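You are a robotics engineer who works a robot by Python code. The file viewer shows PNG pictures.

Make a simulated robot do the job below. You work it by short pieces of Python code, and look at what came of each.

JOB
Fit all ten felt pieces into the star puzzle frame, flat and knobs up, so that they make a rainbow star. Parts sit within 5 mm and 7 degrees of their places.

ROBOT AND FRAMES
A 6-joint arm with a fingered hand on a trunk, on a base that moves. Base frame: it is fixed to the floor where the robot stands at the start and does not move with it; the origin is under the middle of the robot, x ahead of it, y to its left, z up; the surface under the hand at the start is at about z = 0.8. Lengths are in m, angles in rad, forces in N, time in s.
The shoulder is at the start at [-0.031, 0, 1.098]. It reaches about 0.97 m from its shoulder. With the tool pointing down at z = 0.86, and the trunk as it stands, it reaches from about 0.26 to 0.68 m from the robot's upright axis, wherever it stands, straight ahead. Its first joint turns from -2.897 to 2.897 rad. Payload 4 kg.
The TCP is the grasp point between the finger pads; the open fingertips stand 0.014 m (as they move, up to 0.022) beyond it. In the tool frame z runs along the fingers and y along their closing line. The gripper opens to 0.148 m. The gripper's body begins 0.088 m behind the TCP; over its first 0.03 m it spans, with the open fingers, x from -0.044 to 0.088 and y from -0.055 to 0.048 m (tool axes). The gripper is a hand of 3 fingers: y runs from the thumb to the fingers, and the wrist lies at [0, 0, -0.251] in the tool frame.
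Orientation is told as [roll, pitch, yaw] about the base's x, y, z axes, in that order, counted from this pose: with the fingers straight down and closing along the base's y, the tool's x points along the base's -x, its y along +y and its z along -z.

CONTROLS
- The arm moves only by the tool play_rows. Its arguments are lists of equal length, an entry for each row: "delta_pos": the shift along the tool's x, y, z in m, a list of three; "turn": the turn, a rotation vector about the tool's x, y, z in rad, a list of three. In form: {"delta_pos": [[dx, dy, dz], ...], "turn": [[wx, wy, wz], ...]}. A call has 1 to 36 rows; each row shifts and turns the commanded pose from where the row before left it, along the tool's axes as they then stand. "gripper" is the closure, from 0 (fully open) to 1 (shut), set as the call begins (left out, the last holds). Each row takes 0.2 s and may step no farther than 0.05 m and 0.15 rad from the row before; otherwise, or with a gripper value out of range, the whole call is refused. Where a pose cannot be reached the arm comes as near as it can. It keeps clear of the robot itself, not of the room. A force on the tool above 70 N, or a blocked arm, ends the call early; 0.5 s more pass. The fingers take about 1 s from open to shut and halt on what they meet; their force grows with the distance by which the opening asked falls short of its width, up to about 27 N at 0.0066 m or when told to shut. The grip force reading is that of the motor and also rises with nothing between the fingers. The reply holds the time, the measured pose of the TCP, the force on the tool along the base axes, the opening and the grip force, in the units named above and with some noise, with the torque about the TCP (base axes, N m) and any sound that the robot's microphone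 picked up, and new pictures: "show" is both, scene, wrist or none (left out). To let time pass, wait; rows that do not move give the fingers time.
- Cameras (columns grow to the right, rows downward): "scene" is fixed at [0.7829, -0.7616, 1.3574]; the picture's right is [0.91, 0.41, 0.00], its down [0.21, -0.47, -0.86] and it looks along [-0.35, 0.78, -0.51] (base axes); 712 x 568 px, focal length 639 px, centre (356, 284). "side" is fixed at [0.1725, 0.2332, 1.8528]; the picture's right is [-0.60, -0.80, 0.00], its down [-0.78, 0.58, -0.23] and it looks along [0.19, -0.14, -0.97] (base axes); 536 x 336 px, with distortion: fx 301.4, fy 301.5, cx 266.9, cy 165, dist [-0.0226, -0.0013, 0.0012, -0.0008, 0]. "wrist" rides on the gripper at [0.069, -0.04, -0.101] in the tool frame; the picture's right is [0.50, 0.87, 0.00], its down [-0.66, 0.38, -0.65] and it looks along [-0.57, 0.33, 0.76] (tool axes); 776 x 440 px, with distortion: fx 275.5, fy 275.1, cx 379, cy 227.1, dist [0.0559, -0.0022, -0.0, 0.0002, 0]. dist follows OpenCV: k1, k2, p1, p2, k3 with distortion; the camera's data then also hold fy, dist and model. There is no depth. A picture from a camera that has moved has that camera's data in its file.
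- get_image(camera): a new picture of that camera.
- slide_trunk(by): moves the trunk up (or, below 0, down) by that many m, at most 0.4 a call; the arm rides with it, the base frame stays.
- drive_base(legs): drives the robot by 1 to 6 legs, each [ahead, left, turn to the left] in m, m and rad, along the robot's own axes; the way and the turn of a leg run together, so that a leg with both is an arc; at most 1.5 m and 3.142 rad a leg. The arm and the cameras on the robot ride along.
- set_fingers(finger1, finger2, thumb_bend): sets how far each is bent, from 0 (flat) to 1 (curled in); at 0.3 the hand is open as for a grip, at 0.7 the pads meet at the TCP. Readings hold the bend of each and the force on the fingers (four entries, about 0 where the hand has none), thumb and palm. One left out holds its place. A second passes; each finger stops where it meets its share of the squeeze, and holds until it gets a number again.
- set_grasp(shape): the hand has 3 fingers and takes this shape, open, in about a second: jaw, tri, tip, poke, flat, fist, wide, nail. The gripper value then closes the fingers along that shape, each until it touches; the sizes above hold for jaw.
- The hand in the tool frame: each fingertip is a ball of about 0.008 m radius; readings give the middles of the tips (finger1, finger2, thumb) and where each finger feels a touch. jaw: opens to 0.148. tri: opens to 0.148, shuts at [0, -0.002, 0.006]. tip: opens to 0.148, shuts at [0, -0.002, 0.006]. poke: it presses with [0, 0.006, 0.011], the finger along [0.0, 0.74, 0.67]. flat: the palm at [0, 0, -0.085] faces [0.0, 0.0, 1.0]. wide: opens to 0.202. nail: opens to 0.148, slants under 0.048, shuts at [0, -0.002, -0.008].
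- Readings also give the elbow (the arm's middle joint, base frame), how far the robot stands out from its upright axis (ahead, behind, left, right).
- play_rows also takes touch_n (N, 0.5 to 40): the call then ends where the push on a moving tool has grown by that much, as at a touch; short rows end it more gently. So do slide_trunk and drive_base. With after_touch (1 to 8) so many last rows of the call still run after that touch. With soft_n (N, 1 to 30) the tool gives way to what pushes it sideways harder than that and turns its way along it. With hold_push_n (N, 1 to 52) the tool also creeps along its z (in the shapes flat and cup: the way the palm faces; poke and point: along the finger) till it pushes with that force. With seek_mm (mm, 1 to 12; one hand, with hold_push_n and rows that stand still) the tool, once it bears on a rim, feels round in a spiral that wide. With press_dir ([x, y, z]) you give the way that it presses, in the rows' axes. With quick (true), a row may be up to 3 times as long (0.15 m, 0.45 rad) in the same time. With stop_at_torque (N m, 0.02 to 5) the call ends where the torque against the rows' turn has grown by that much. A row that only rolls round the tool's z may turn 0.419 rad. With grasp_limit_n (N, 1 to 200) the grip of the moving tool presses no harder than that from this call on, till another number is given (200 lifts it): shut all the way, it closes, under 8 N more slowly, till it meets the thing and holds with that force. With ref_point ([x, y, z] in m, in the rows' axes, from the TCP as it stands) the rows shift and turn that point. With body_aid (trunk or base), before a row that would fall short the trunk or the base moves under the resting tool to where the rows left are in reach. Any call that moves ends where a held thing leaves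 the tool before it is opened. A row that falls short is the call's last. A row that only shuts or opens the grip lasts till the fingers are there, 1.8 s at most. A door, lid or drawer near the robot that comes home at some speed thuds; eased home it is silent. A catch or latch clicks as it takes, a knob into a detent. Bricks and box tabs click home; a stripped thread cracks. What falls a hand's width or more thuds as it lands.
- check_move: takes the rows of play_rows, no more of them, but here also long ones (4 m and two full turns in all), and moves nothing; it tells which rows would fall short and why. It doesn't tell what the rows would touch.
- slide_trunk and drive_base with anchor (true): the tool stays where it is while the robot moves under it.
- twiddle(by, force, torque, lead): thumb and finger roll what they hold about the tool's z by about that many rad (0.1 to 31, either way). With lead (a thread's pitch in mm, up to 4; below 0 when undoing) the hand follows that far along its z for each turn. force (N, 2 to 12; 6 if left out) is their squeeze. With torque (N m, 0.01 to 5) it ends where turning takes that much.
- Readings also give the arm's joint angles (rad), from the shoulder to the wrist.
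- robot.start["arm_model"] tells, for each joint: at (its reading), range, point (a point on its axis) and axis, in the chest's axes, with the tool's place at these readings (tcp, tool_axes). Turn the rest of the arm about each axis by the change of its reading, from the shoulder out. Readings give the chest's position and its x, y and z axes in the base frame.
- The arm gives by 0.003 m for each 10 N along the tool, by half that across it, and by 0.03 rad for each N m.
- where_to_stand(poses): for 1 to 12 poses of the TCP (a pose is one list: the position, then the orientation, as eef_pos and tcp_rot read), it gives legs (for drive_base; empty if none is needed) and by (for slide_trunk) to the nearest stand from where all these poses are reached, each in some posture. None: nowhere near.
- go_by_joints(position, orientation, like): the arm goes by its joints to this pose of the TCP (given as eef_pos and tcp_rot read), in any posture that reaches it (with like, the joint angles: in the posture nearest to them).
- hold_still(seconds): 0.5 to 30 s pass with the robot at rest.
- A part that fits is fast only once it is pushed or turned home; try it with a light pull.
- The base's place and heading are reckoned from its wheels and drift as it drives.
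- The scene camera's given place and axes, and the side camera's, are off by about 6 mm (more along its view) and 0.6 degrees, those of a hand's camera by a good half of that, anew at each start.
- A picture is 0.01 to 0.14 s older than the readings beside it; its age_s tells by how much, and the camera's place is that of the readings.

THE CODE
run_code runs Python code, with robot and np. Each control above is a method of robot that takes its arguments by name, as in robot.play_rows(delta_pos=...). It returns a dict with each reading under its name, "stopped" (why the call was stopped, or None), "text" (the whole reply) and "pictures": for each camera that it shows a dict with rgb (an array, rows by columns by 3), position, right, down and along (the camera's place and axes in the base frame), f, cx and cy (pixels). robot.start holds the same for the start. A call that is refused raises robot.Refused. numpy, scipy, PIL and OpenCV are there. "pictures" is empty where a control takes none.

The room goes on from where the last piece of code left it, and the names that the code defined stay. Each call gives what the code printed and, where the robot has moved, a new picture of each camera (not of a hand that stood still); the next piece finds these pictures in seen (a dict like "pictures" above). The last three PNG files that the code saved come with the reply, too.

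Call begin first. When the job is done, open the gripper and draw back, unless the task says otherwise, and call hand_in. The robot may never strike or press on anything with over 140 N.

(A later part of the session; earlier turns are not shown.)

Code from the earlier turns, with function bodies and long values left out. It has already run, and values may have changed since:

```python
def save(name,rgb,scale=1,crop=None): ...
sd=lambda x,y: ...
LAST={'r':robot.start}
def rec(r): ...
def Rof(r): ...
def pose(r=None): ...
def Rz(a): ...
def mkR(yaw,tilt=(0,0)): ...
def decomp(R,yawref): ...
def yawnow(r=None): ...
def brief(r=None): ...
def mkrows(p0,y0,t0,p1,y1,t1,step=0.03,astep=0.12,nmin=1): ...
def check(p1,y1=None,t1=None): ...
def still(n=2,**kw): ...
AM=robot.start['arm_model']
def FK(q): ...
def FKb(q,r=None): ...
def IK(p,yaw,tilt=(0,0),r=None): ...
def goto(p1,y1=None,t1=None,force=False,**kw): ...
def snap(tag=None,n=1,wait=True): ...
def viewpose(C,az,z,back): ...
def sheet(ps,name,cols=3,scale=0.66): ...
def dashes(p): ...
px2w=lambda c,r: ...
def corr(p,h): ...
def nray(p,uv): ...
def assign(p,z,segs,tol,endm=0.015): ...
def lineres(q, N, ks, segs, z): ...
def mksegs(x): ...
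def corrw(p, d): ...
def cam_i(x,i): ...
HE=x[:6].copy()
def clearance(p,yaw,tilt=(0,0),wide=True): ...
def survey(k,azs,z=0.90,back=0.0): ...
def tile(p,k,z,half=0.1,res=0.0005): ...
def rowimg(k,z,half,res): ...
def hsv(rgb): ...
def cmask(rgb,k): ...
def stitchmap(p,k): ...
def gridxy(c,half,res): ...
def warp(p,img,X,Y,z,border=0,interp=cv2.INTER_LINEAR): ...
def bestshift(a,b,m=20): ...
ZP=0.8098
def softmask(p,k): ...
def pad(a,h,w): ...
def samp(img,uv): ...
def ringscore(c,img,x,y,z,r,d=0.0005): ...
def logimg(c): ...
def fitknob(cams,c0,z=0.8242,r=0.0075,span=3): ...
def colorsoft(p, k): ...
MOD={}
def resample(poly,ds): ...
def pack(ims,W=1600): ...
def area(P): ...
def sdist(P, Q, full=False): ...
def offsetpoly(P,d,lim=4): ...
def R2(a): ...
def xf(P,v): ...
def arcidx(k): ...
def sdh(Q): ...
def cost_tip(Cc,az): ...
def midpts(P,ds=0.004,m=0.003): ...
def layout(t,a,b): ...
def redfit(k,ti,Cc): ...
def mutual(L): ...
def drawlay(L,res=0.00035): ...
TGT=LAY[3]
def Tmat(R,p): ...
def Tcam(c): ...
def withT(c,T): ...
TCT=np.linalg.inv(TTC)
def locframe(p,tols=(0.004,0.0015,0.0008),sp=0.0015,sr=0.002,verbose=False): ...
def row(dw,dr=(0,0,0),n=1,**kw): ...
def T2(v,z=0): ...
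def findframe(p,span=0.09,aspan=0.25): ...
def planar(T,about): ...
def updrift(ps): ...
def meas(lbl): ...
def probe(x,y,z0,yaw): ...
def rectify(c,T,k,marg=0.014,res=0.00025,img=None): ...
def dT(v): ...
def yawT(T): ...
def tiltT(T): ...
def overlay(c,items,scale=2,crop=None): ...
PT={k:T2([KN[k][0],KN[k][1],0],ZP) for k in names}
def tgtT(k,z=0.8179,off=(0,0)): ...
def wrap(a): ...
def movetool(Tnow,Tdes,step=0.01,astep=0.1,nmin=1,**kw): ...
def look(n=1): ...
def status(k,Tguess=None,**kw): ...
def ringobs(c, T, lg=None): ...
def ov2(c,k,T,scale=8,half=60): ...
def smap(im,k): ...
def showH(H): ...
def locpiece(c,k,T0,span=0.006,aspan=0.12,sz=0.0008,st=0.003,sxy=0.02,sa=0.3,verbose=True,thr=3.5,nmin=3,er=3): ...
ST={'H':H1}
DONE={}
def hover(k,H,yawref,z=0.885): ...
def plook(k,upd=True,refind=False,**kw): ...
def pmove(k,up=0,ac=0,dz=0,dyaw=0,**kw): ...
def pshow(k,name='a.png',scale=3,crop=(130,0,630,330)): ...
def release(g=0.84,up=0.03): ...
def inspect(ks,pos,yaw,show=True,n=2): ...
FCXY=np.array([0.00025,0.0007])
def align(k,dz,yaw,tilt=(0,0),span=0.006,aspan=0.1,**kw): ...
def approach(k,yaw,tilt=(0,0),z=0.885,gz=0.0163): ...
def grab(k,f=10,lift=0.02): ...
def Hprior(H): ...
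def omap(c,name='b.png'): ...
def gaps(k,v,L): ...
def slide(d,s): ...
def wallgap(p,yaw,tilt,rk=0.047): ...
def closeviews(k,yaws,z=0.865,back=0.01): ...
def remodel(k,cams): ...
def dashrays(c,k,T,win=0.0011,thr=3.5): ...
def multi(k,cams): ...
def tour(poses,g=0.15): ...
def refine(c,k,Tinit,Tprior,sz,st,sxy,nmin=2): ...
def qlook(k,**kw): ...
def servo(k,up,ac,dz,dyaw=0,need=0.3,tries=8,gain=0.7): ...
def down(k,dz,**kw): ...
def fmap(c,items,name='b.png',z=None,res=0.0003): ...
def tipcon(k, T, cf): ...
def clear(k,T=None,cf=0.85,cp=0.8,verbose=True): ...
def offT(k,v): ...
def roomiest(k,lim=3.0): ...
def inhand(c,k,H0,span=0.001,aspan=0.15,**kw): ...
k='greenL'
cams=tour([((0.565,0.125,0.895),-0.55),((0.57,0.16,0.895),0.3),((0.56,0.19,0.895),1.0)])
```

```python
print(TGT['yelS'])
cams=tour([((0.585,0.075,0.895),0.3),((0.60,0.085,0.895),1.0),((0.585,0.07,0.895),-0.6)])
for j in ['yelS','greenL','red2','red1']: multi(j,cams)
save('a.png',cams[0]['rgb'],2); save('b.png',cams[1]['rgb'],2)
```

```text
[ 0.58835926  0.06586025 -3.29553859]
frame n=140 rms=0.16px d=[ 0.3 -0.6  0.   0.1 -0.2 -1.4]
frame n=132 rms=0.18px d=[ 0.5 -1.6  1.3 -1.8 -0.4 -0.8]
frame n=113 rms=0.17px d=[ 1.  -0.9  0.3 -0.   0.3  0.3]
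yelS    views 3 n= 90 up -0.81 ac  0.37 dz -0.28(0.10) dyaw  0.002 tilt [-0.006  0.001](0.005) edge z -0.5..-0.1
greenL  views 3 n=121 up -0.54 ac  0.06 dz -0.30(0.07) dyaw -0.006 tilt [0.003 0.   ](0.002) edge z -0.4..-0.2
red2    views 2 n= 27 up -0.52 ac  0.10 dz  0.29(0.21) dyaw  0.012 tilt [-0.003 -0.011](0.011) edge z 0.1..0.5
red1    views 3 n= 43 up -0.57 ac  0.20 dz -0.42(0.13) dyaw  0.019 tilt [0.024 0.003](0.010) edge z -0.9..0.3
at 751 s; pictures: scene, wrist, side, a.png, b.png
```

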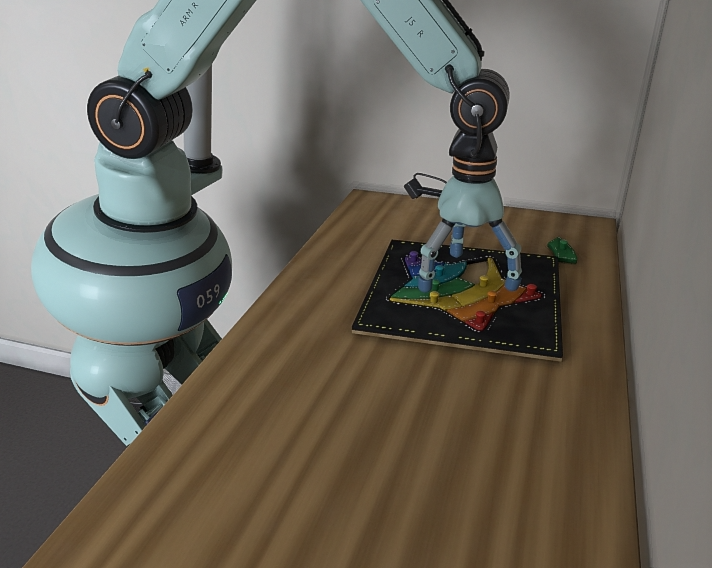

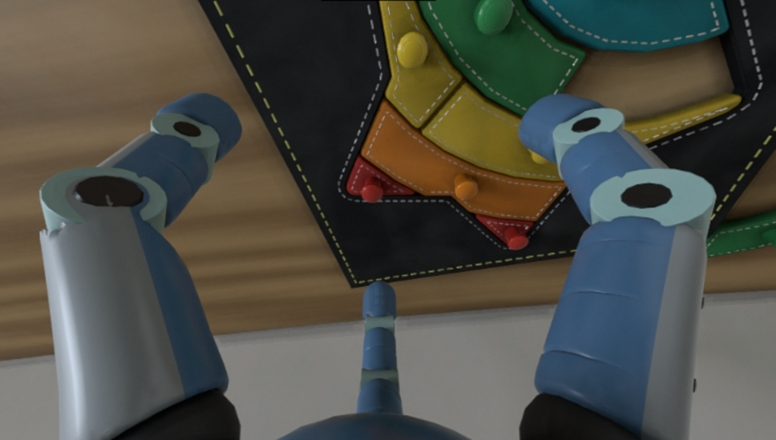

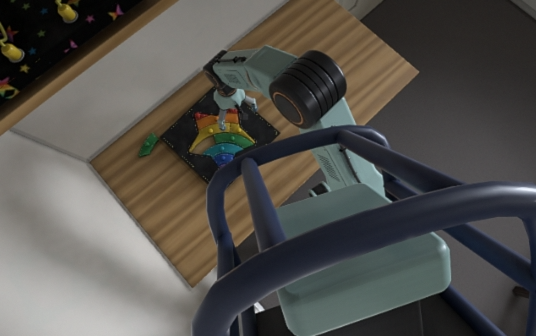

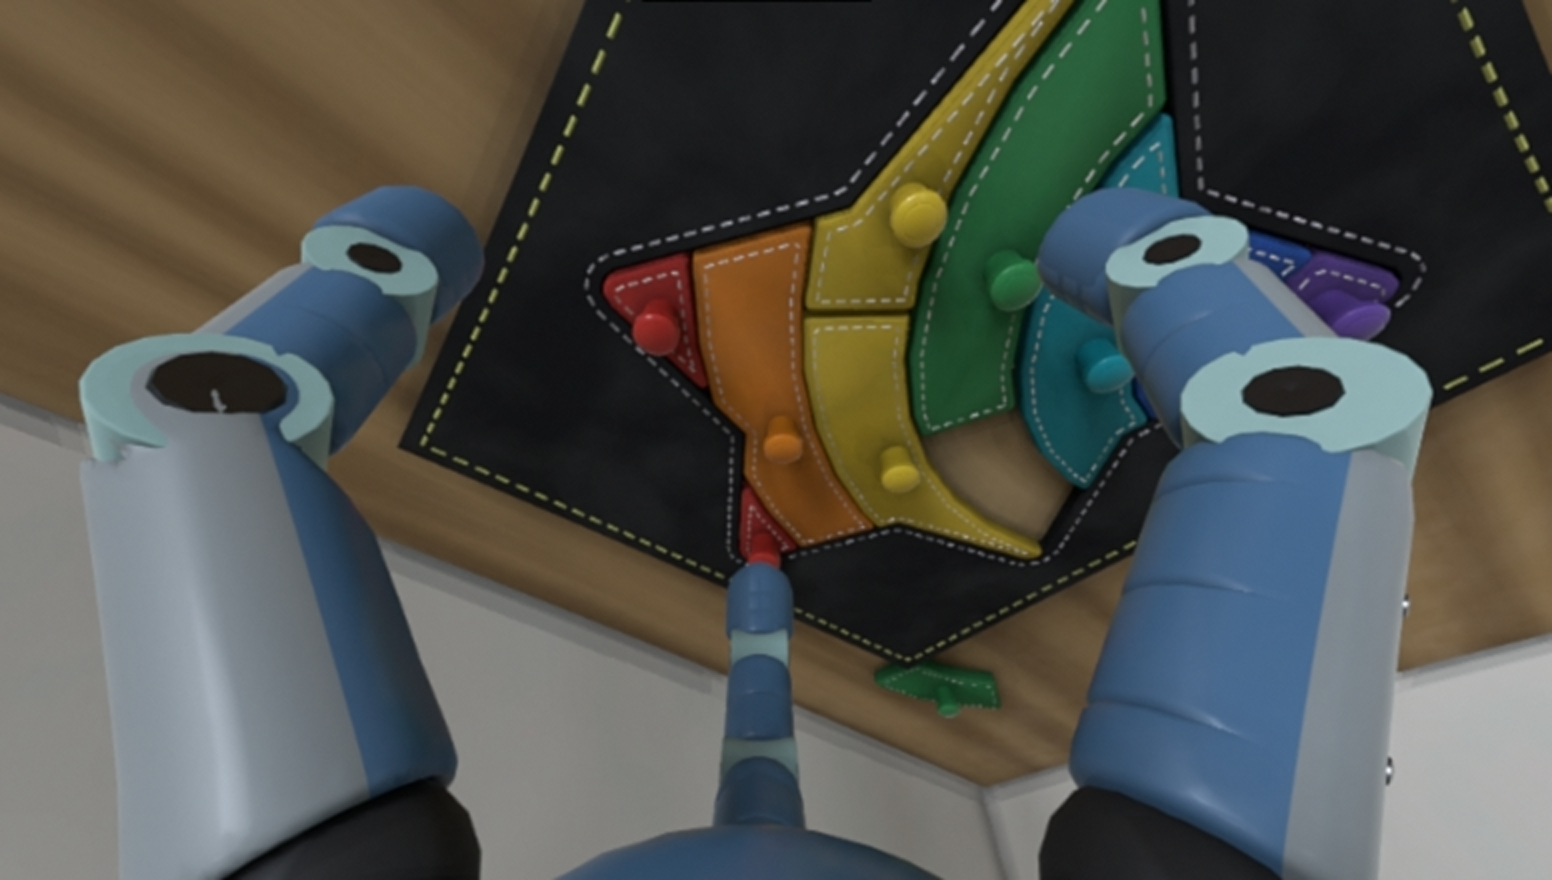

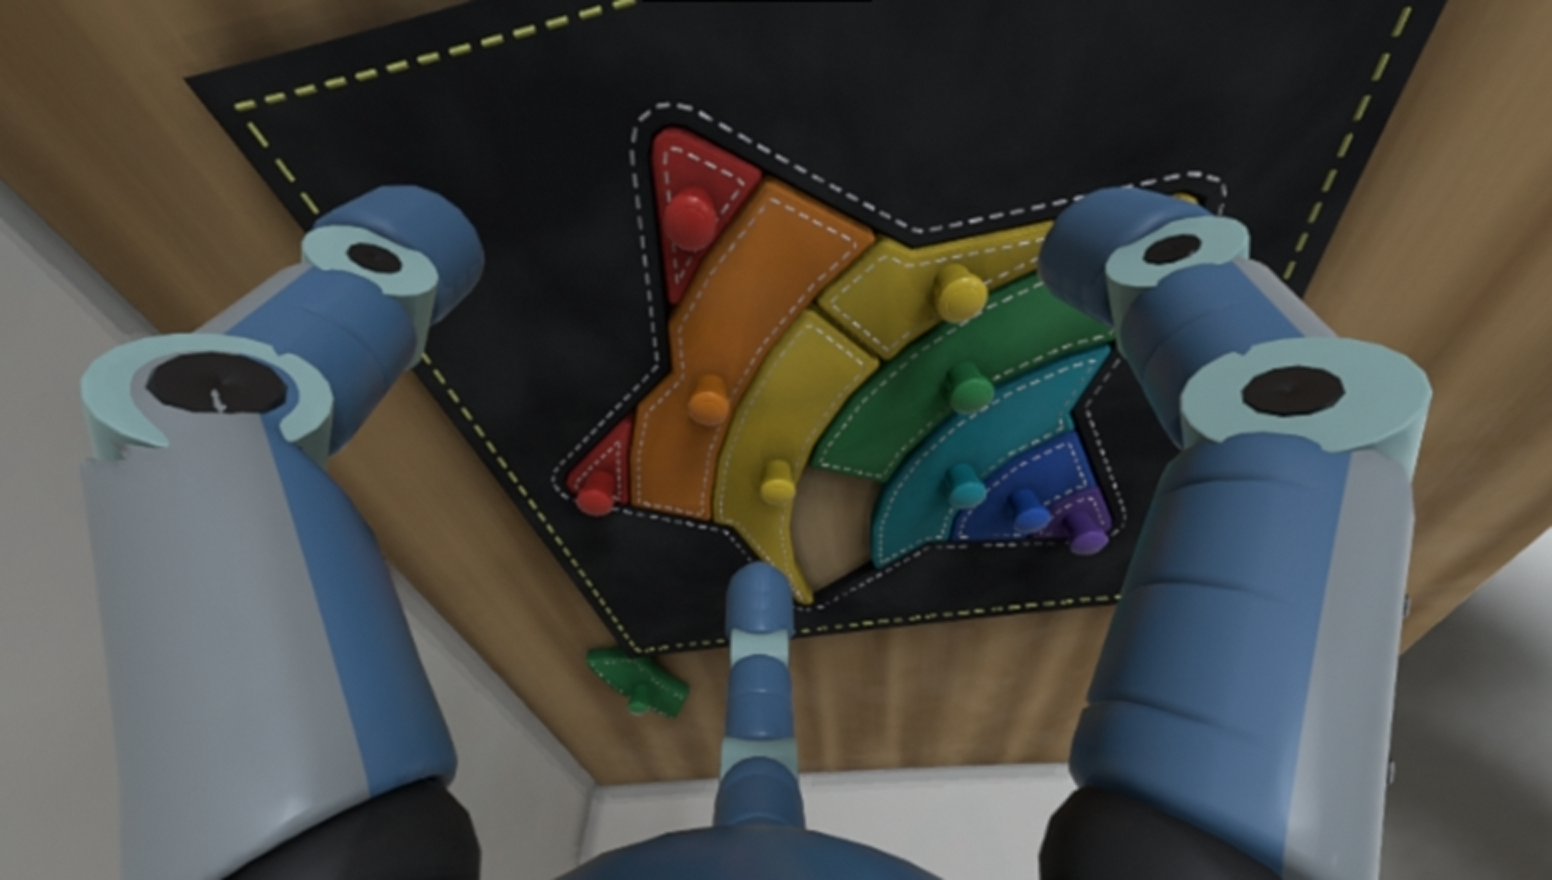

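```python
k='greenS'; print(np.round(PT[k],4), TGT[k], yawT(PT[k]))
pk=PT[k][:3,3].copy()
for tau in [0,0.04,0.06,0.08,0.10,0.12,0.15]:
    a=0.55; t=(tau*np.sin(a),-tau*np.cos(a))
    print(tau,[IK(np.r_[pk[:2],z],0.3,t)[1:] for z in (0.8265,0.85,0.87,0.885)], IK(np.r_[pk[:2],0.8265],0.3,t)[0], wallgap(np.r_[pk[:2],0.8265],0.3,t))
print(LAST['r']['chest position'], LAST['r']['trunk travel left (down, up)'])
print(AM['range'])
```

```text
[[ 1.      0.0002  0.      0.6962]
 [-0.0002  1.      0.      0.383 ]
 [ 0.      0.      1.      0.8098]
 [ 0.      0.      0.      1.    ]] [ 0.63032038  0.19342784 -0.50238972] -0.00016098284182172978
0 [(np.False_, 0.0023), (np.False_, 0.0021), (np.False_, 0.0024), (np.False_, 0.0028)] [-0.558  1.367  0.     0.211 -0.083  1.428 -1.308] [0.131, 0.051, 0.077, 0.047, 0.139, 0.034]
0.04 [(True, 0.0), (True, 0.0), (True, 0.0), (True, 0.0)] [-0.558  1.234  0.     0.489 -0.086  1.248 -1.296] [0.132, 0.052, 0.079, 0.051, 0.143, 0.043]
0.06 [(True, 0.0), (True, 0.0), (True, 0.0), (True, 0.0)] [-0.558  1.193  0.     0.576 -0.088  1.183 -1.291] [0.133, 0.053, 0.08, 0.053, 0.145, 0.048]
0.08 [(True, 0.0), (True, 0.0), (True, 0.0), (True, 0.0)] [-0.558  1.16   0.     0.645 -0.09   1.126 -1.287] [0.134, 0.054, 0.08, 0.054, 0.147, 0.052]
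0.1 [(True, 0.0), (True, 0.0), (True, 0.0), (True, 0.0)] [-0.558  1.132  0.     0.705 -0.093  1.074 -1.284] [0.134, 0.055, 0.081, 0.056, 0.148, 0.057]
0.12 [(True, 0.0), (True, 0.0), (True, 0.0), (True, 0.0)] [-0.558  1.108  0.     0.758 -0.095  1.026 -1.28 ] [0.135, 0.056, 0.082, 0.058, 0.15, 0.061]
0.15 [(True, 0.0), (True, 0.0), (True, 0.0), (True, 0.0)] [-0.558  1.075  0.     0.83  -0.099  0.957 -1.275] [0.136, 0.057, 0.083, 0.061, 0.153, 0.068]
[0.0483, 0.001, 1.1026] [-0.25, 0.067]
[[-2.86234, 2.86234], [-1.46608, 2.05949], [0.0, 0.0], [0.03491, 2.56563], [-2.86234, 2.86234], [-2.00713, 2.00713], [-3.00197, 3.00197]]
at 751 s; pictures: none, as the robot has not moved
```

```python
tau=0.11; a=0.55; tG=(tau*np.sin(a),-tau*np.cos(a)); yG=0.1
goto([0.60,0.22,0.90],yG,(0,0),quiet=True,astep=0.14,gripper=0.8)
print(check(np.r_[pk[:2],0.885],yG,tG))
print(check(np.r_[pk[:2],0.8265],yG,tG))
for tt in (0.05,0.08): print(tt,check(np.r_[pk[:2],0.8265],yG,(tt*np.sin(a),-tt*np.cos(a))))
print(wallgap(np.r_[pk[:2],0.8265],yG,tG))
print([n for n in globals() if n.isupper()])
```

```text
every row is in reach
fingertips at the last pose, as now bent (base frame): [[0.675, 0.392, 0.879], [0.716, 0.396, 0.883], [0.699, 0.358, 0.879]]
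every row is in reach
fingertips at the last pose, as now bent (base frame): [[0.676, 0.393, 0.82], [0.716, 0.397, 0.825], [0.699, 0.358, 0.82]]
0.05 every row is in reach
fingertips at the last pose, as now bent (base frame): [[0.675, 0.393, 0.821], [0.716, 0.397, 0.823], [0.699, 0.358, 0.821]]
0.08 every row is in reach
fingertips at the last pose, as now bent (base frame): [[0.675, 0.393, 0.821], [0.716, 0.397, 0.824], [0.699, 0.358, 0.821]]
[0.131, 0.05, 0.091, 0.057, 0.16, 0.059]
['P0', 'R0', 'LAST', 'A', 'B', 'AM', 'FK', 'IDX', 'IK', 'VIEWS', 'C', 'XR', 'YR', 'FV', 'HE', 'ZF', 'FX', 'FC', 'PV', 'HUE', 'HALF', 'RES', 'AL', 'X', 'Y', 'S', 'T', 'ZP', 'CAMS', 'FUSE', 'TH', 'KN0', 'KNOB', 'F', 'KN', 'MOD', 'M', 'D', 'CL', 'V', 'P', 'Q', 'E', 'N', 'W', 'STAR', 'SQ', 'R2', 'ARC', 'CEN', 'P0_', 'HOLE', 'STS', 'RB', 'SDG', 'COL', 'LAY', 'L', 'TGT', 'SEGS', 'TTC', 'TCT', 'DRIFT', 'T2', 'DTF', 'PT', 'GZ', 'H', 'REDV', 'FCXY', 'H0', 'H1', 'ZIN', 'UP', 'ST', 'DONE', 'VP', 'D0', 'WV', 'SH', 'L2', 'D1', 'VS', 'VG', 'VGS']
at 752 s; pictures: scene, wrist, side
```

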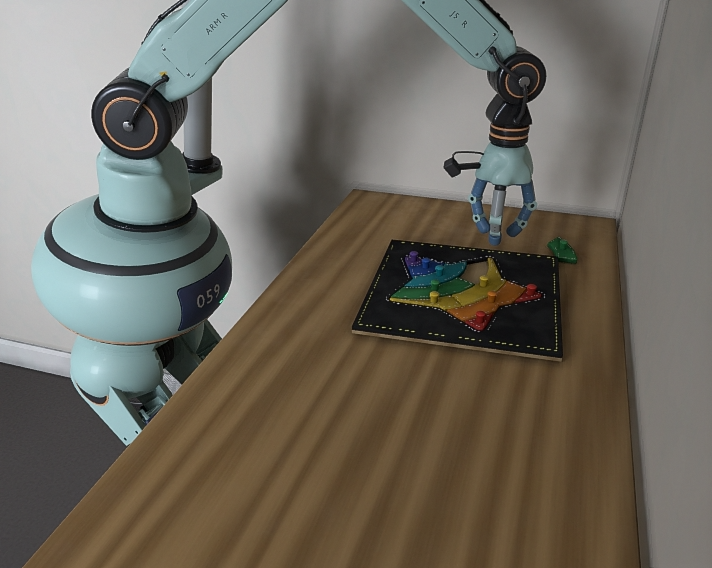

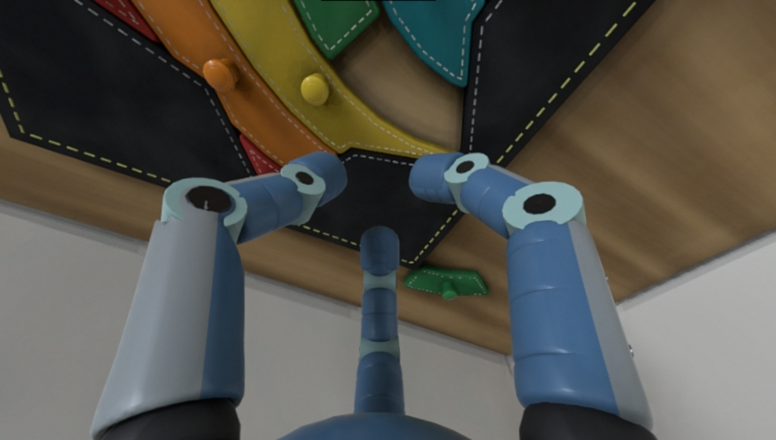

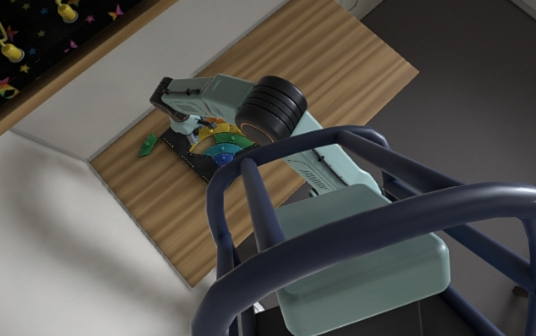

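```python
tau=0.09; tG=(tau*np.sin(a),-tau*np.cos(a))
r=goto(np.r_[pk[:2]-[0.005,0.003],0.885],yG,tG,step=0.015,quiet=True); r=still(1); brief(r)
c=corr(look(3),HE); T,info=locpiece(c,k,PT[k],0.008,0.15); print(info if T is None else (np.round(T[:3,3],4),yawT(T),tiltT(T),info['n']))
save('a.png',overlay(c,[(k,T,(255,255,255))],3,(130,0,630,330)))
```

```text
t 755.7 pos [0.6918, 0.3783, 0.886] yaw 0.099 tilt [ 0.052 -0.08 ] F [0.1, 0.2, -0.4] w 0.0302 gf 0.0 q [-0.565, 1.028, 0.0, 0.745, -0.089, 1.141, -1.082] 
greenS n=35/41 rms=0.06mm pos [695.8 382.1 809.5] yaw 0.001 tilt [ 0.001 -0.   ] sd [0.1 0.1 0.2 2.8 2.4 1.7]
(array([0.6958, 0.3821, 0.8095]), np.float64(0.0010447798702974272), array([ 0.00128587, -0.00039523]), 35)
at 756 s; pictures: scene, wrist, side, a.png
```

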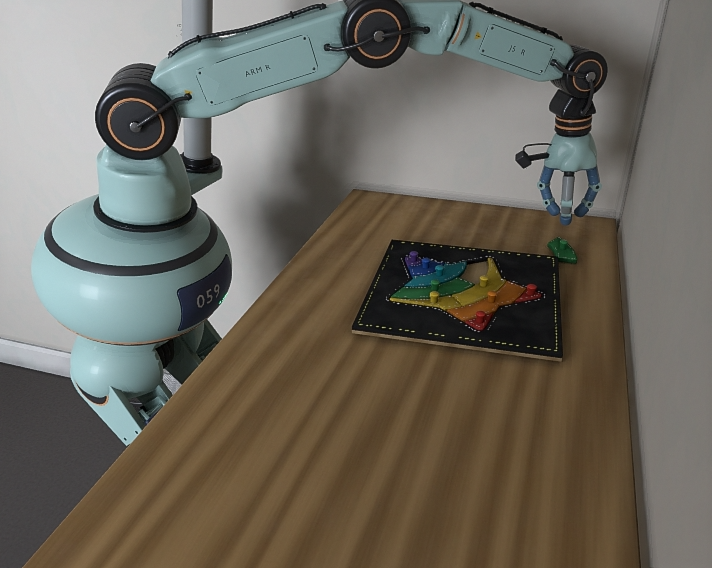

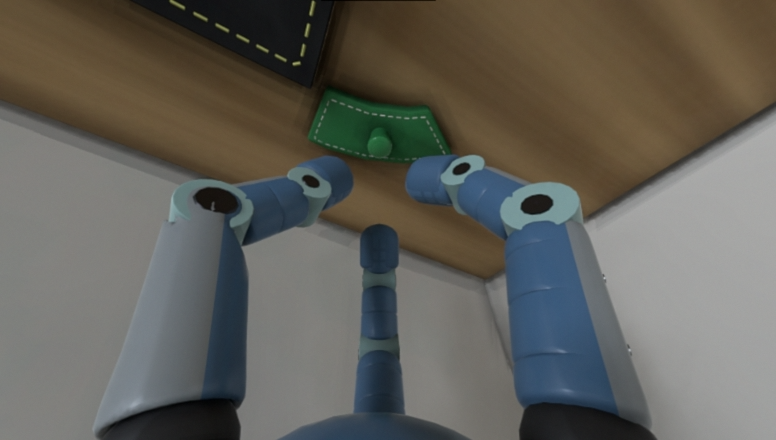

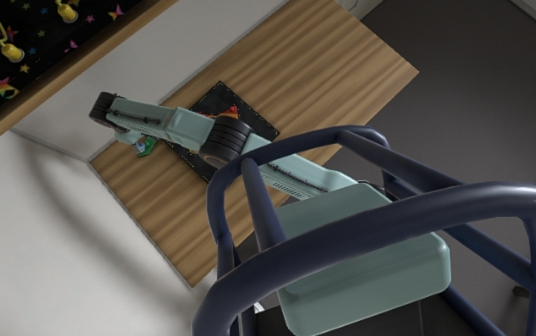

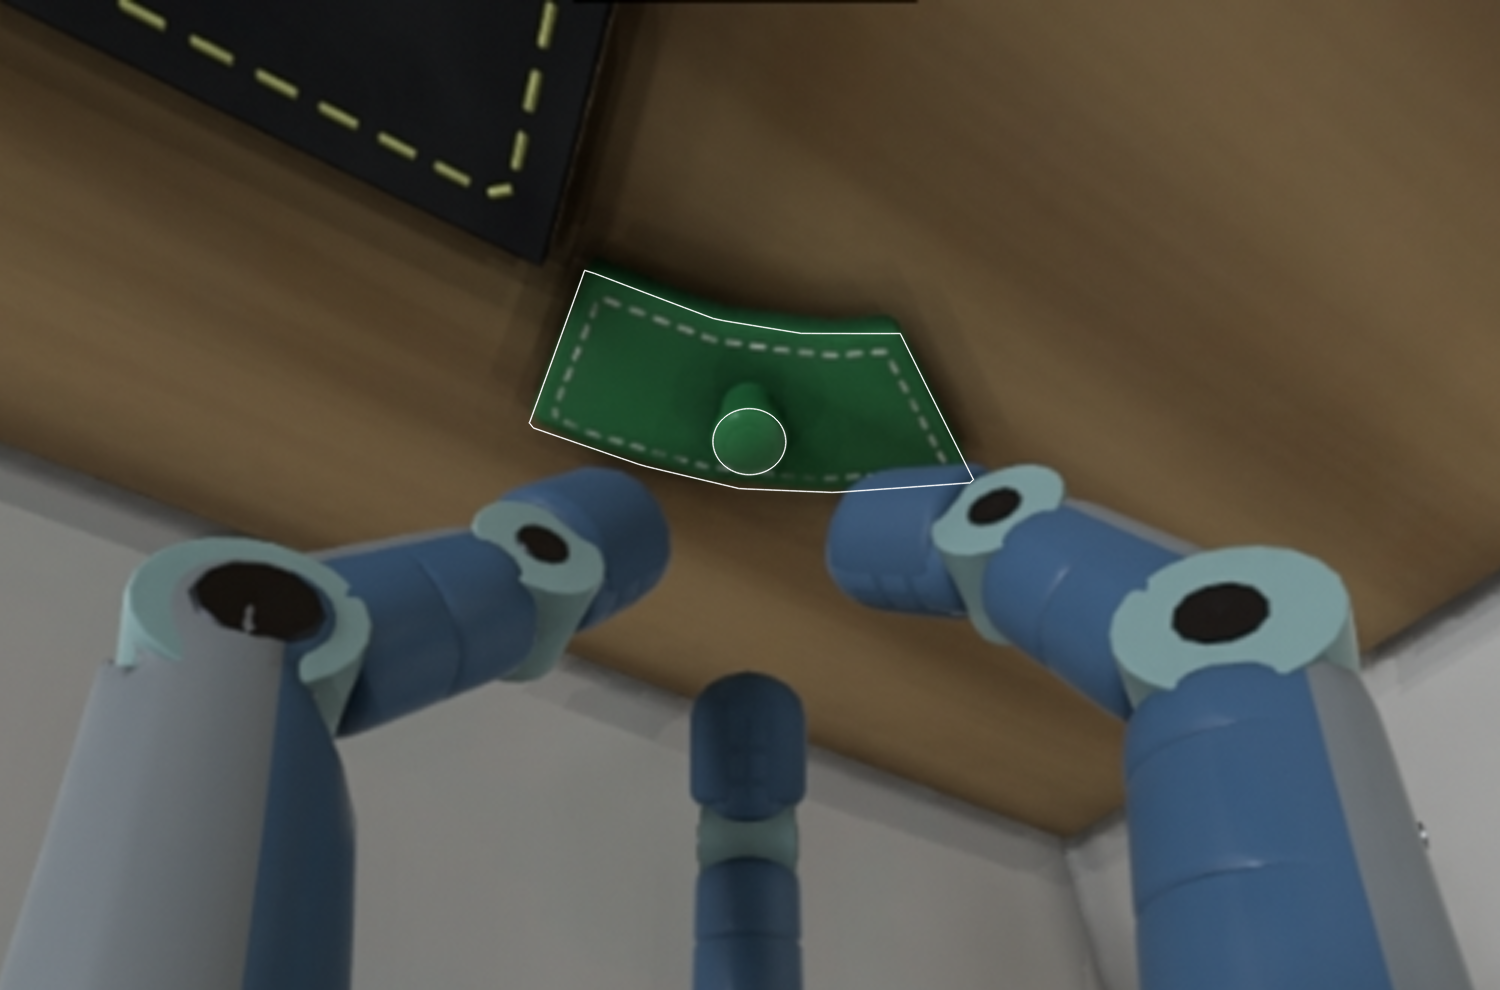

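```python
align(k,0.038,yG,tG); align(k,0.025,yG,tG,span=0.003,touch_n=4,step=0.004); align(k,0.0175,yG,tG,span=0.003,touch_n=4,step=0.003)
H=status(k,span=0.003,aspan=0.05); brief(LAST['r']); print(FCXY)
```

```text
n 34 piece [695.8 382.1 809.5] 0.001 tool-piece [-3.7 -1.5 76.2] tool tilt [ 0.051 -0.082]
  n 20 piece [695.5 382.5 809.7] 0.003 tool-piece [-1.5 -0.7 38.5] tool tilt [ 0.048 -0.072]
  n 17 piece [695.9 382.2 809.7] 0.003 tool-piece [ 0.6  0.2 25.2] tool tilt [ 0.052 -0.08 ]
greenS n=20/41 rms=0.10mm pos [695.9 382.4 808.8] yaw -0.000 tilt [ 0.    -0.001] sd [0.2 0.1 0.3 2.8 2.6 2.8]
  in tool [ 1.82  0.46 17.58] axis [-0.08   0.037 -0.996] yaw -0.102
t 760.8 pos [0.6952, 0.3805, 0.8274] yaw 0.100 tilt [ 0.047 -0.076] F [-0.4, -0.2, -0.4] w 0.0302 gf 0.1 q [-0.559, 1.141, 0.0, 0.684, -0.094, 1.098, -1.082] 
[0.00025 0.0007 ]
at 761 s; pictures: scene, wrist, side, a.png
```

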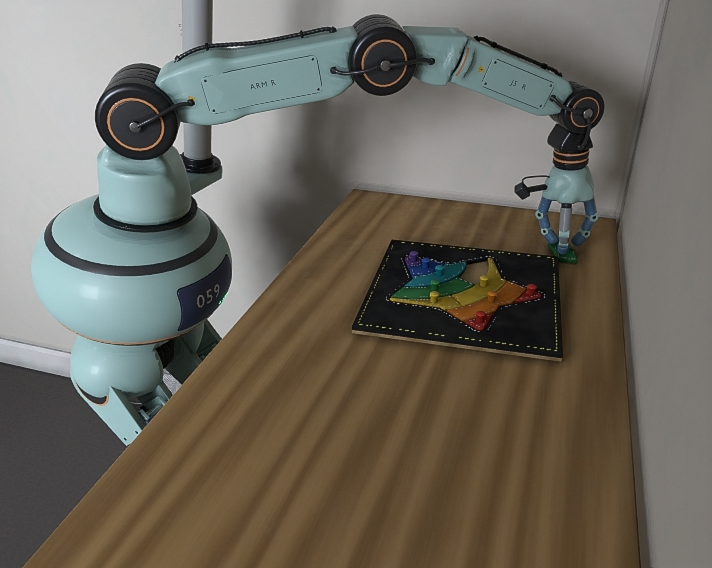

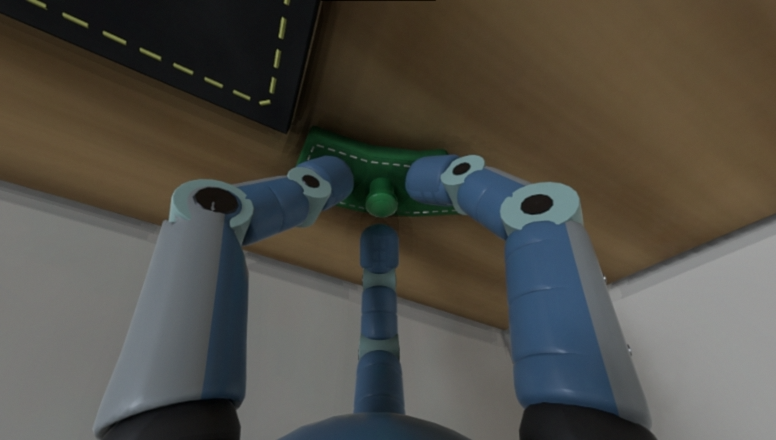

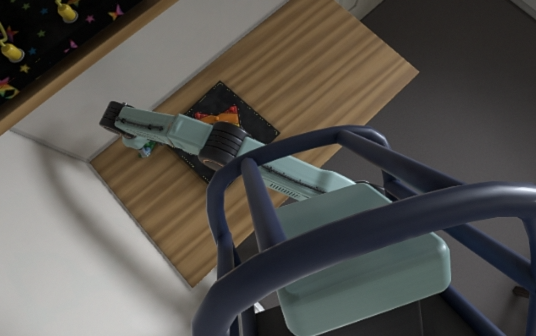

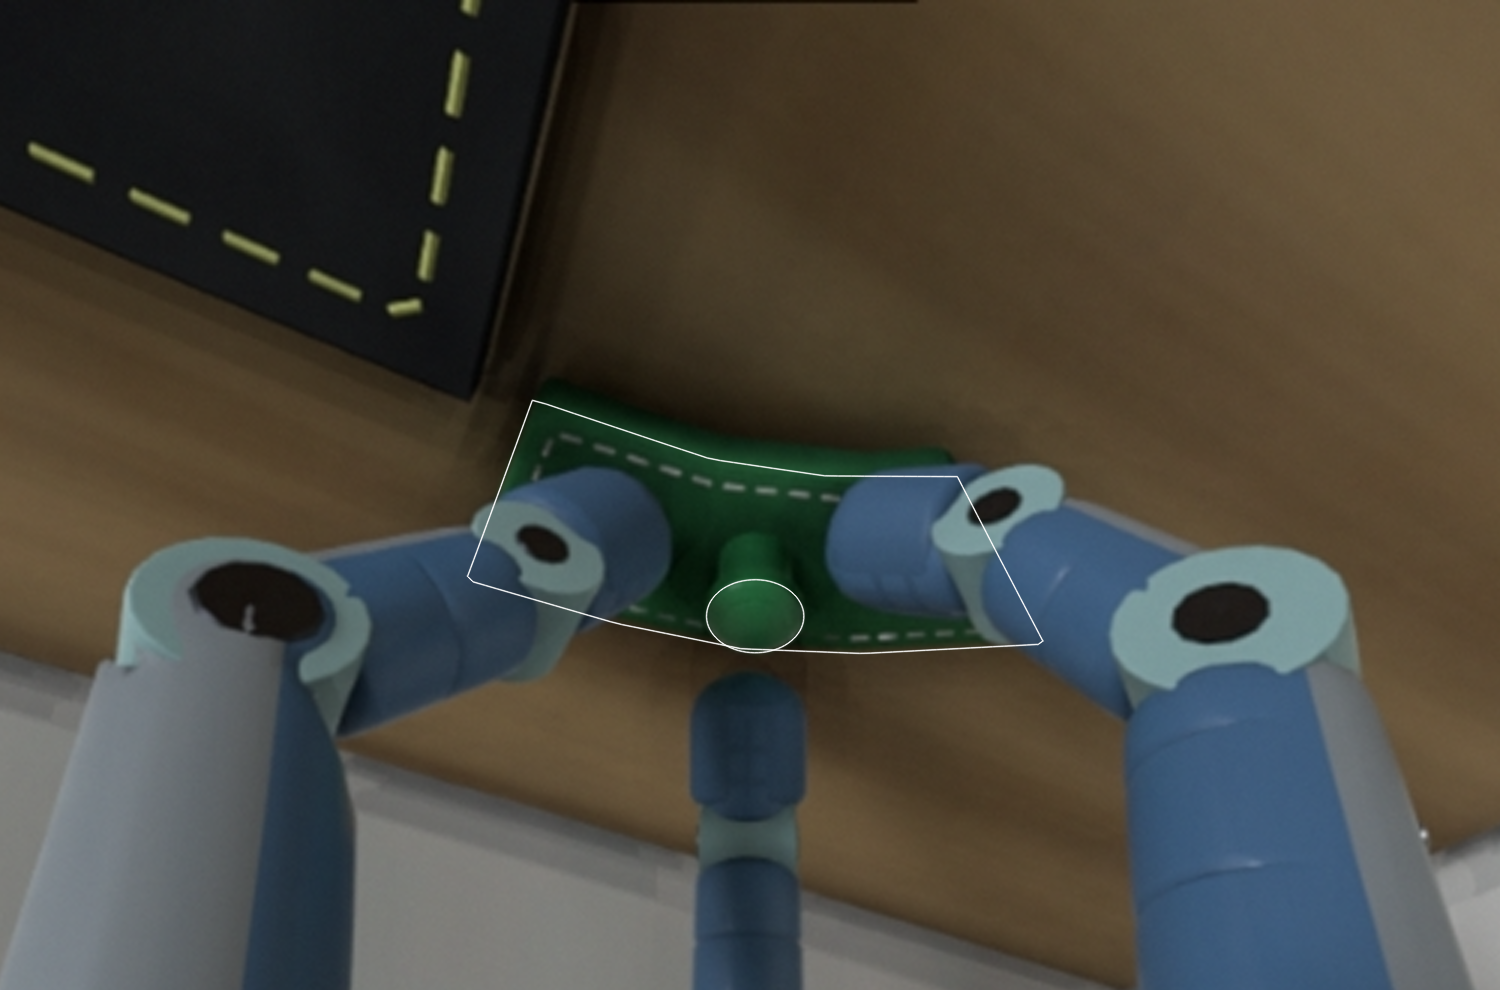

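```python
ST['H']=H; ST['n']=0; ST['st']=0.04
still(2,gripper=0.86); r=still(5,gripper=1.0,grasp_limit_n=6); print('closed',r['grip_width'],r['grasp_force'],r['finger forces'])
r=still(3,gripper=1.0,grasp_limit_n=9); print('firm',r['grip_width'],r['grasp_force'],r['finger forces'],r['mean force'])
r=row([0,0,0.02],n=5); print('lifted',r['grip_width'],r['grasp_force'],r['finger forces'])
r=row([0,0,0.03],n=4); brief(r)
c=corr(look(3),HE); H2=inhand(c,k,ST['H'],span=0.002,aspan=0.2,sxy=0.001,st=0.08)
if H2 is not None: ST['H']=H2
save('b.png',ov2(c,k,Tcam(c)@TCT@ST['H'],5,130))
```

```text
closed 0.0107 6.0 [5.6, 5.5, 0.0, 0.1, 4.7, 0.0]
firm 0.0111 9.5 [7.9, 7.8, 0.0, 0.0, 7.5, 0.1] [0.1, -0.04, -0.22]
lifted 0.0111 9.1 [8.0, 7.9, 0.0, 0.0, 7.6, 0.0]
t 766.9 pos [0.696, 0.3827, 0.8778] yaw 0.100 tilt [ 0.047 -0.076] F [0.5, -0.4, 0.4] w 0.0111 gf 9.1 q [-0.567, 1.075, 0.0, 0.674, -0.093, 1.173, -1.082] 
  n=14 rms 0.05 sdtilt [0.008 0.014]  in tool [ 1.59  0.77 16.35] axis [-0.039  0.034 -0.999] yaw -0.123
at 767 s; pictures: scene, wrist, side, b.png
```

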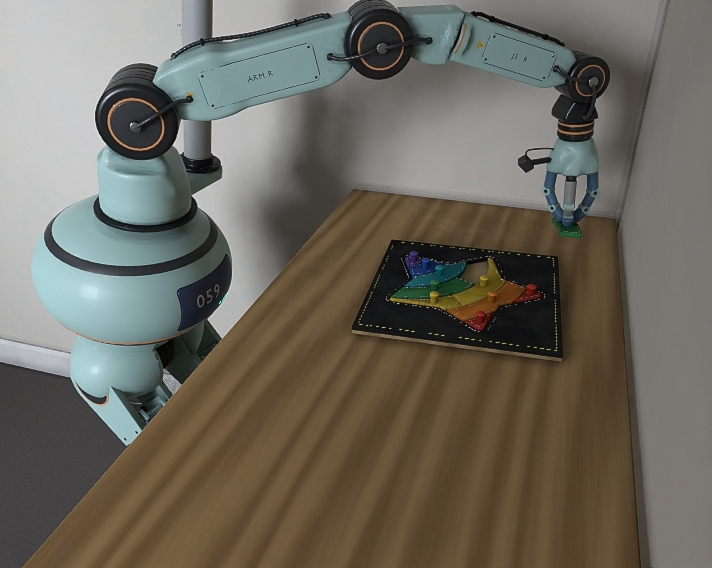

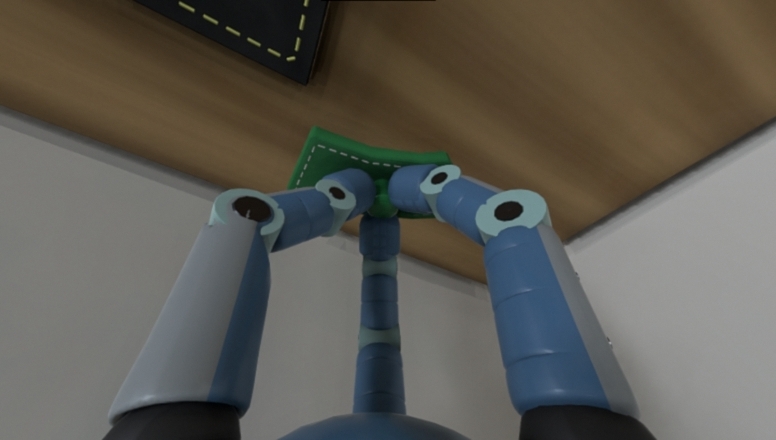

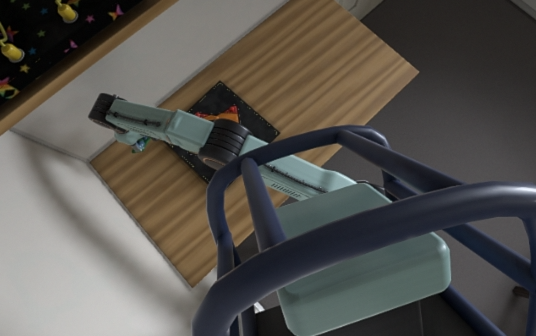

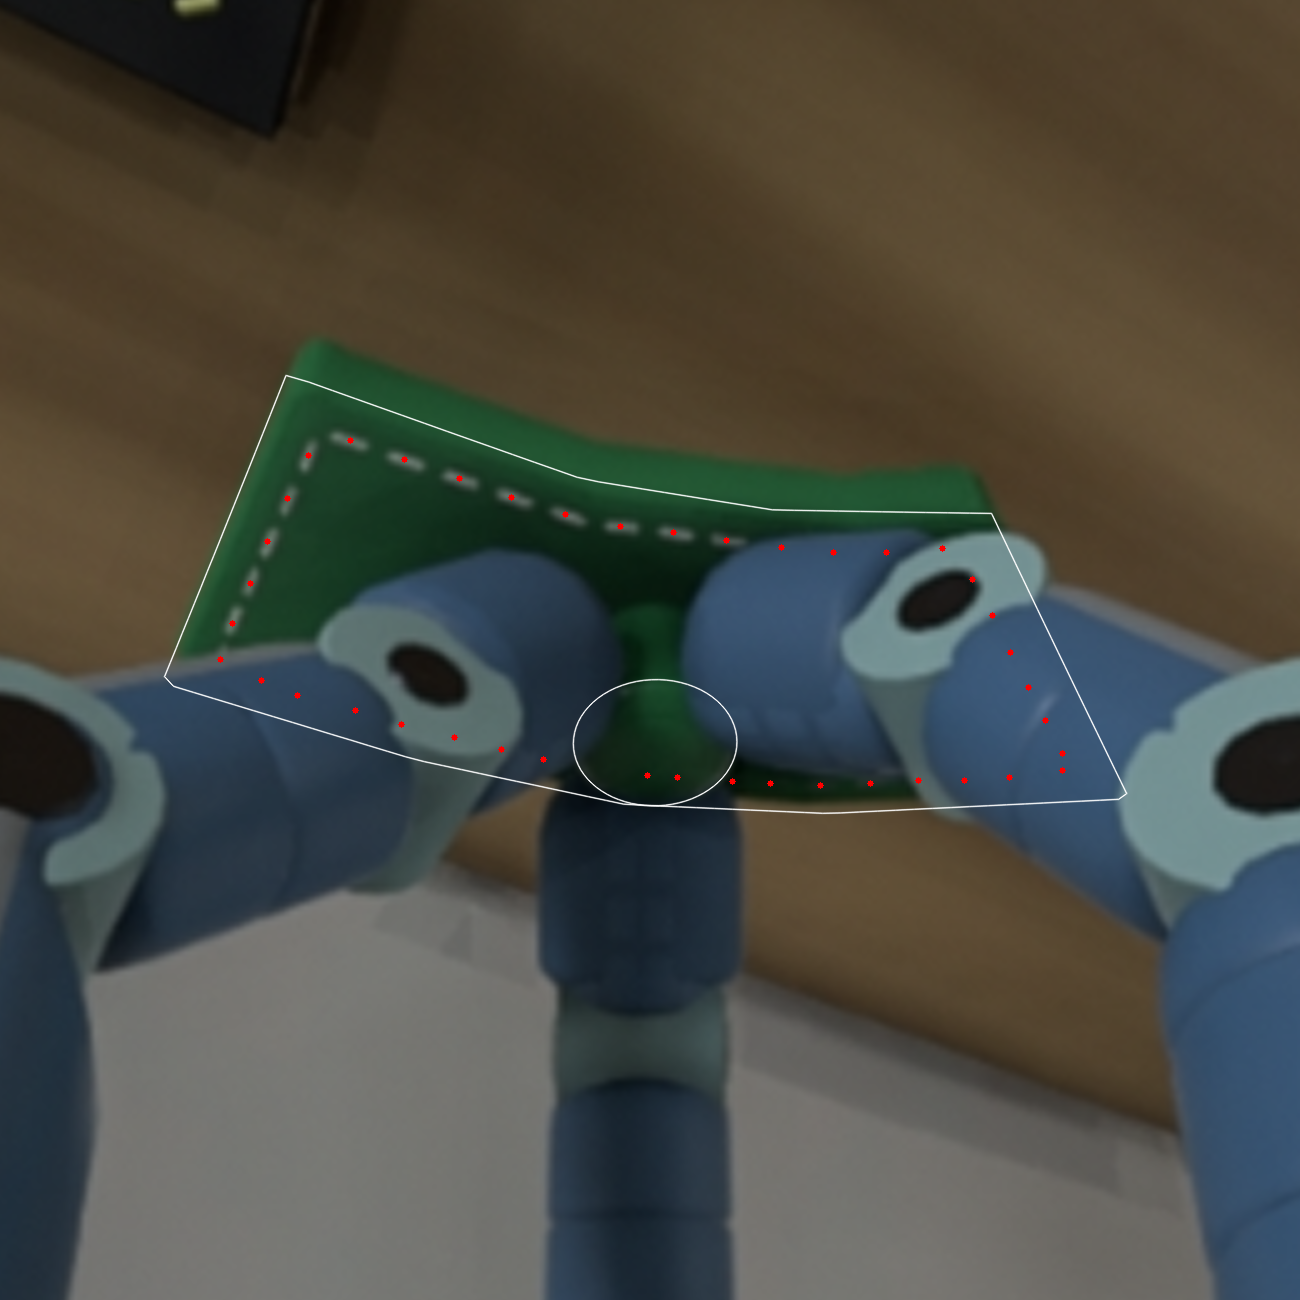

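```python
goto([0.64,0.30,0.895],yG,tG,step=0.015,quiet=True)
Td=T2([0.58,-0.09,-0.44],ZP)@np.linalg.inv(ST['H']); y,t=decomp(Td[:3,:3],-0.3); print(y,t,Td[:3,3])
goto([0.58,0.1,0.895],y,(0,0),step=0.025,quiet=True)
r=goto([Td[0,3],Td[1,3],0.88],y,t,step=0.025); 
c=corr(look(3),HE); H2=inhand(c,k,ST['H'],span=0.001,aspan=0.06,sxy=0.001,st=0.05)
if H2 is not None: ST['H']=H2
```

```text
-0.31762971721745414 [ 0.02028045 -0.04786327] [ 0.58048839 -0.09155873  0.82616216]
t 773.4 pos [0.5818, -0.09, 0.879] yaw -0.315 tilt [ 0.019 -0.046] F [0.0, -0.4, 0.3] w 0.0105 gf 9.0 q [0.194, 0.489, 0.0, 1.824, 0.098, 0.635, -1.525] 
  n=16 rms 0.07 sdtilt [0.008 0.012]  in tool [ 1.91  0.89 15.85] axis [-0.051  0.008 -0.999] yaw -0.124
at 774 s; pictures: scene, wrist, side
```

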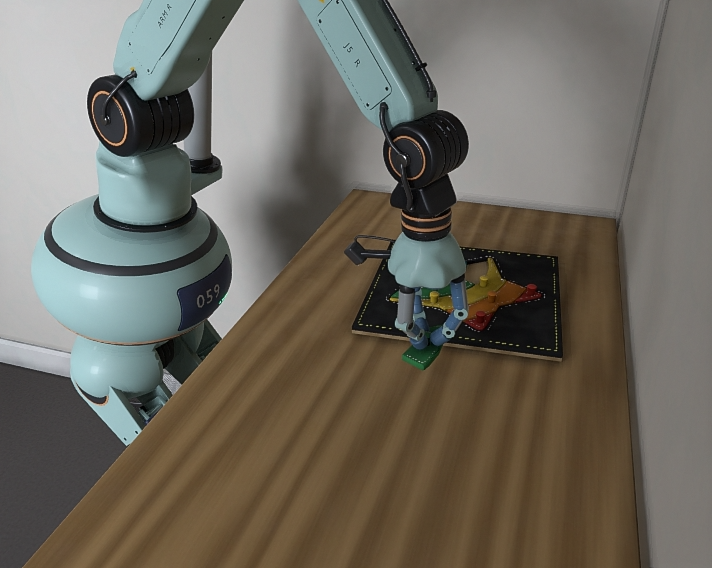

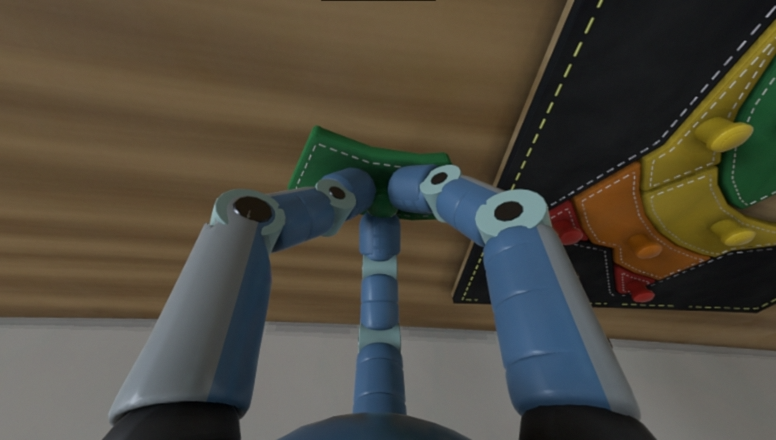

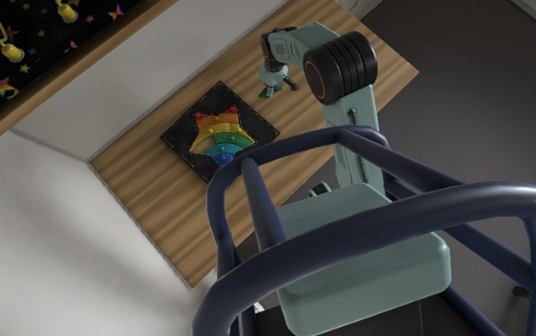

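```python
Td=T2([0.58,-0.095,-0.44],ZP)@np.linalg.inv(ST['H']); y,t=decomp(Td[:3,:3],-0.3)
goto(Td[:3,3]+[0,0,0.008],y,t,step=0.01,quiet=True)
r=goto(Td[:3,3]+[0,0,-0.0005],y,t,step=0.001,touch_n=2.5); r=still(2); print(r.get('mean force'), r['eef_pos'], Td[:3,3])
```

```text
t 777.3 pos [0.5819, -0.0971, 0.8262] yaw -0.316 tilt [-0.008 -0.05 ] F [0.6, 0.2, 2.7] w 0.011 gf 9.0 q [0.192, 0.595, 0.0, 1.827, 0.063, 0.517, -1.501] 
[0.13, 0.53, 1.97] [0.582, -0.0972, 0.8262] [ 0.58072789 -0.09631     0.8257166 ]
at 778 s; pictures: scene, wrist, side
```

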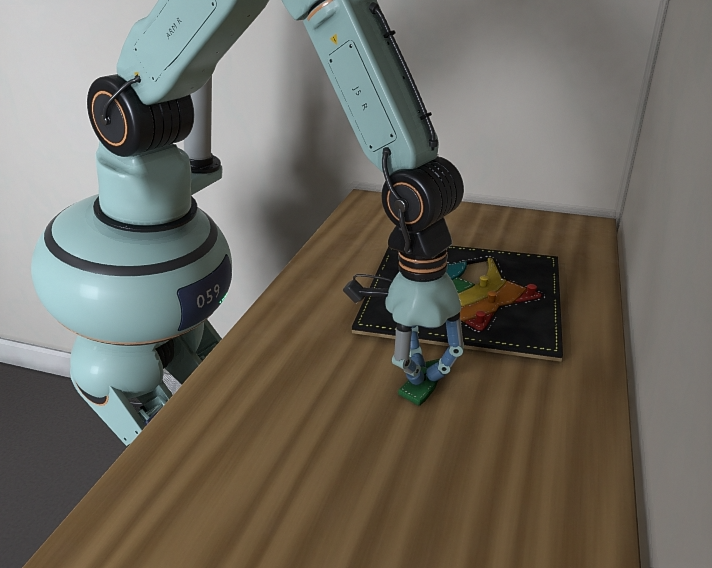

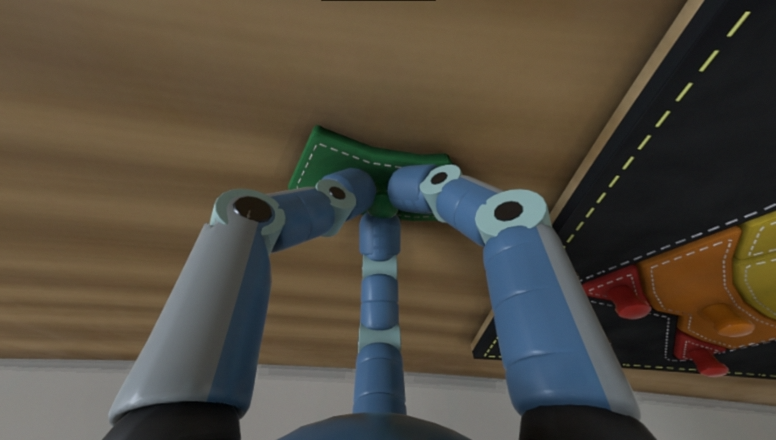

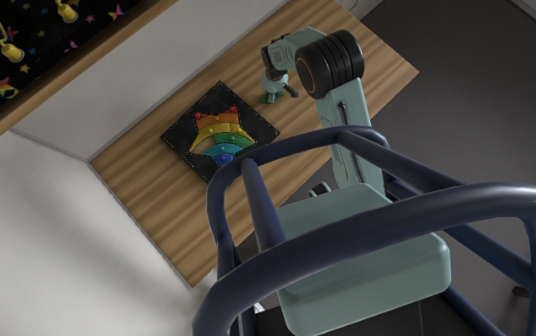

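```python
release(0.82)
PT[k]=T2([0.581,-0.096,-0.44],ZP)
still(3,gripper=0.15)
import copy; MODgS_old=copy.deepcopy(MOD[k]); TGTgS_old=TGT[k].copy()
cs=closeviews(k,[1.0,-0.5,-2.1,-3.6]); remodel(k,cs)
```

```text
open 0.0273 [0.0, 0.0, 0.0, 0.0, 0.2, 0.0]
greenS n=41/41 rms=0.10mm pos [581.6 -96.2 808.9] yaw -0.451 tilt [-0.    -0.001] sd [0.  0.1 0.2 2.5 2.9 1.1]
greenS n=40/41 rms=0.10mm pos [581.1 -95.3 810.7] yaw -0.449 tilt [ 0.001 -0.001] sd [0.1 0.  0.2 2.8 2.6 1.4]
greenS n=41/41 rms=0.10mm pos [581.  -94.6 810.2] yaw -0.449 tilt [0.002 0.001] sd [0.  0.1 0.2 2.7 3.1 1. ]
greenS n=38/41 rms=0.12mm pos [580.3 -95.5 809.3] yaw -0.451 tilt [0.001 0.   ] sd [0.1 0.1 0.2 2.8 2.8 1.6]
knob shift [0.17753906 0.15009766] 0.24149924516677856
poly change [-0.   -0.11  0.12  0.08  0.03 -0.02 -0.02 -0.02 -0.02 -0.02 -0.04 -0.04 -0.04 -0.04 -0.04 -0.04  0.23  0.17  0.1   0.04 -0.03 -0.07 -0.11 -0.48
 -0.27 -0.06  0.16  0.21  0.15  0.1   0.04 -0.02  0.08  0.05  0.03  0.   -0.03 -0.05 -0.08] 42 41
at 796 s; pictures: scene, wrist, side, b.png
```

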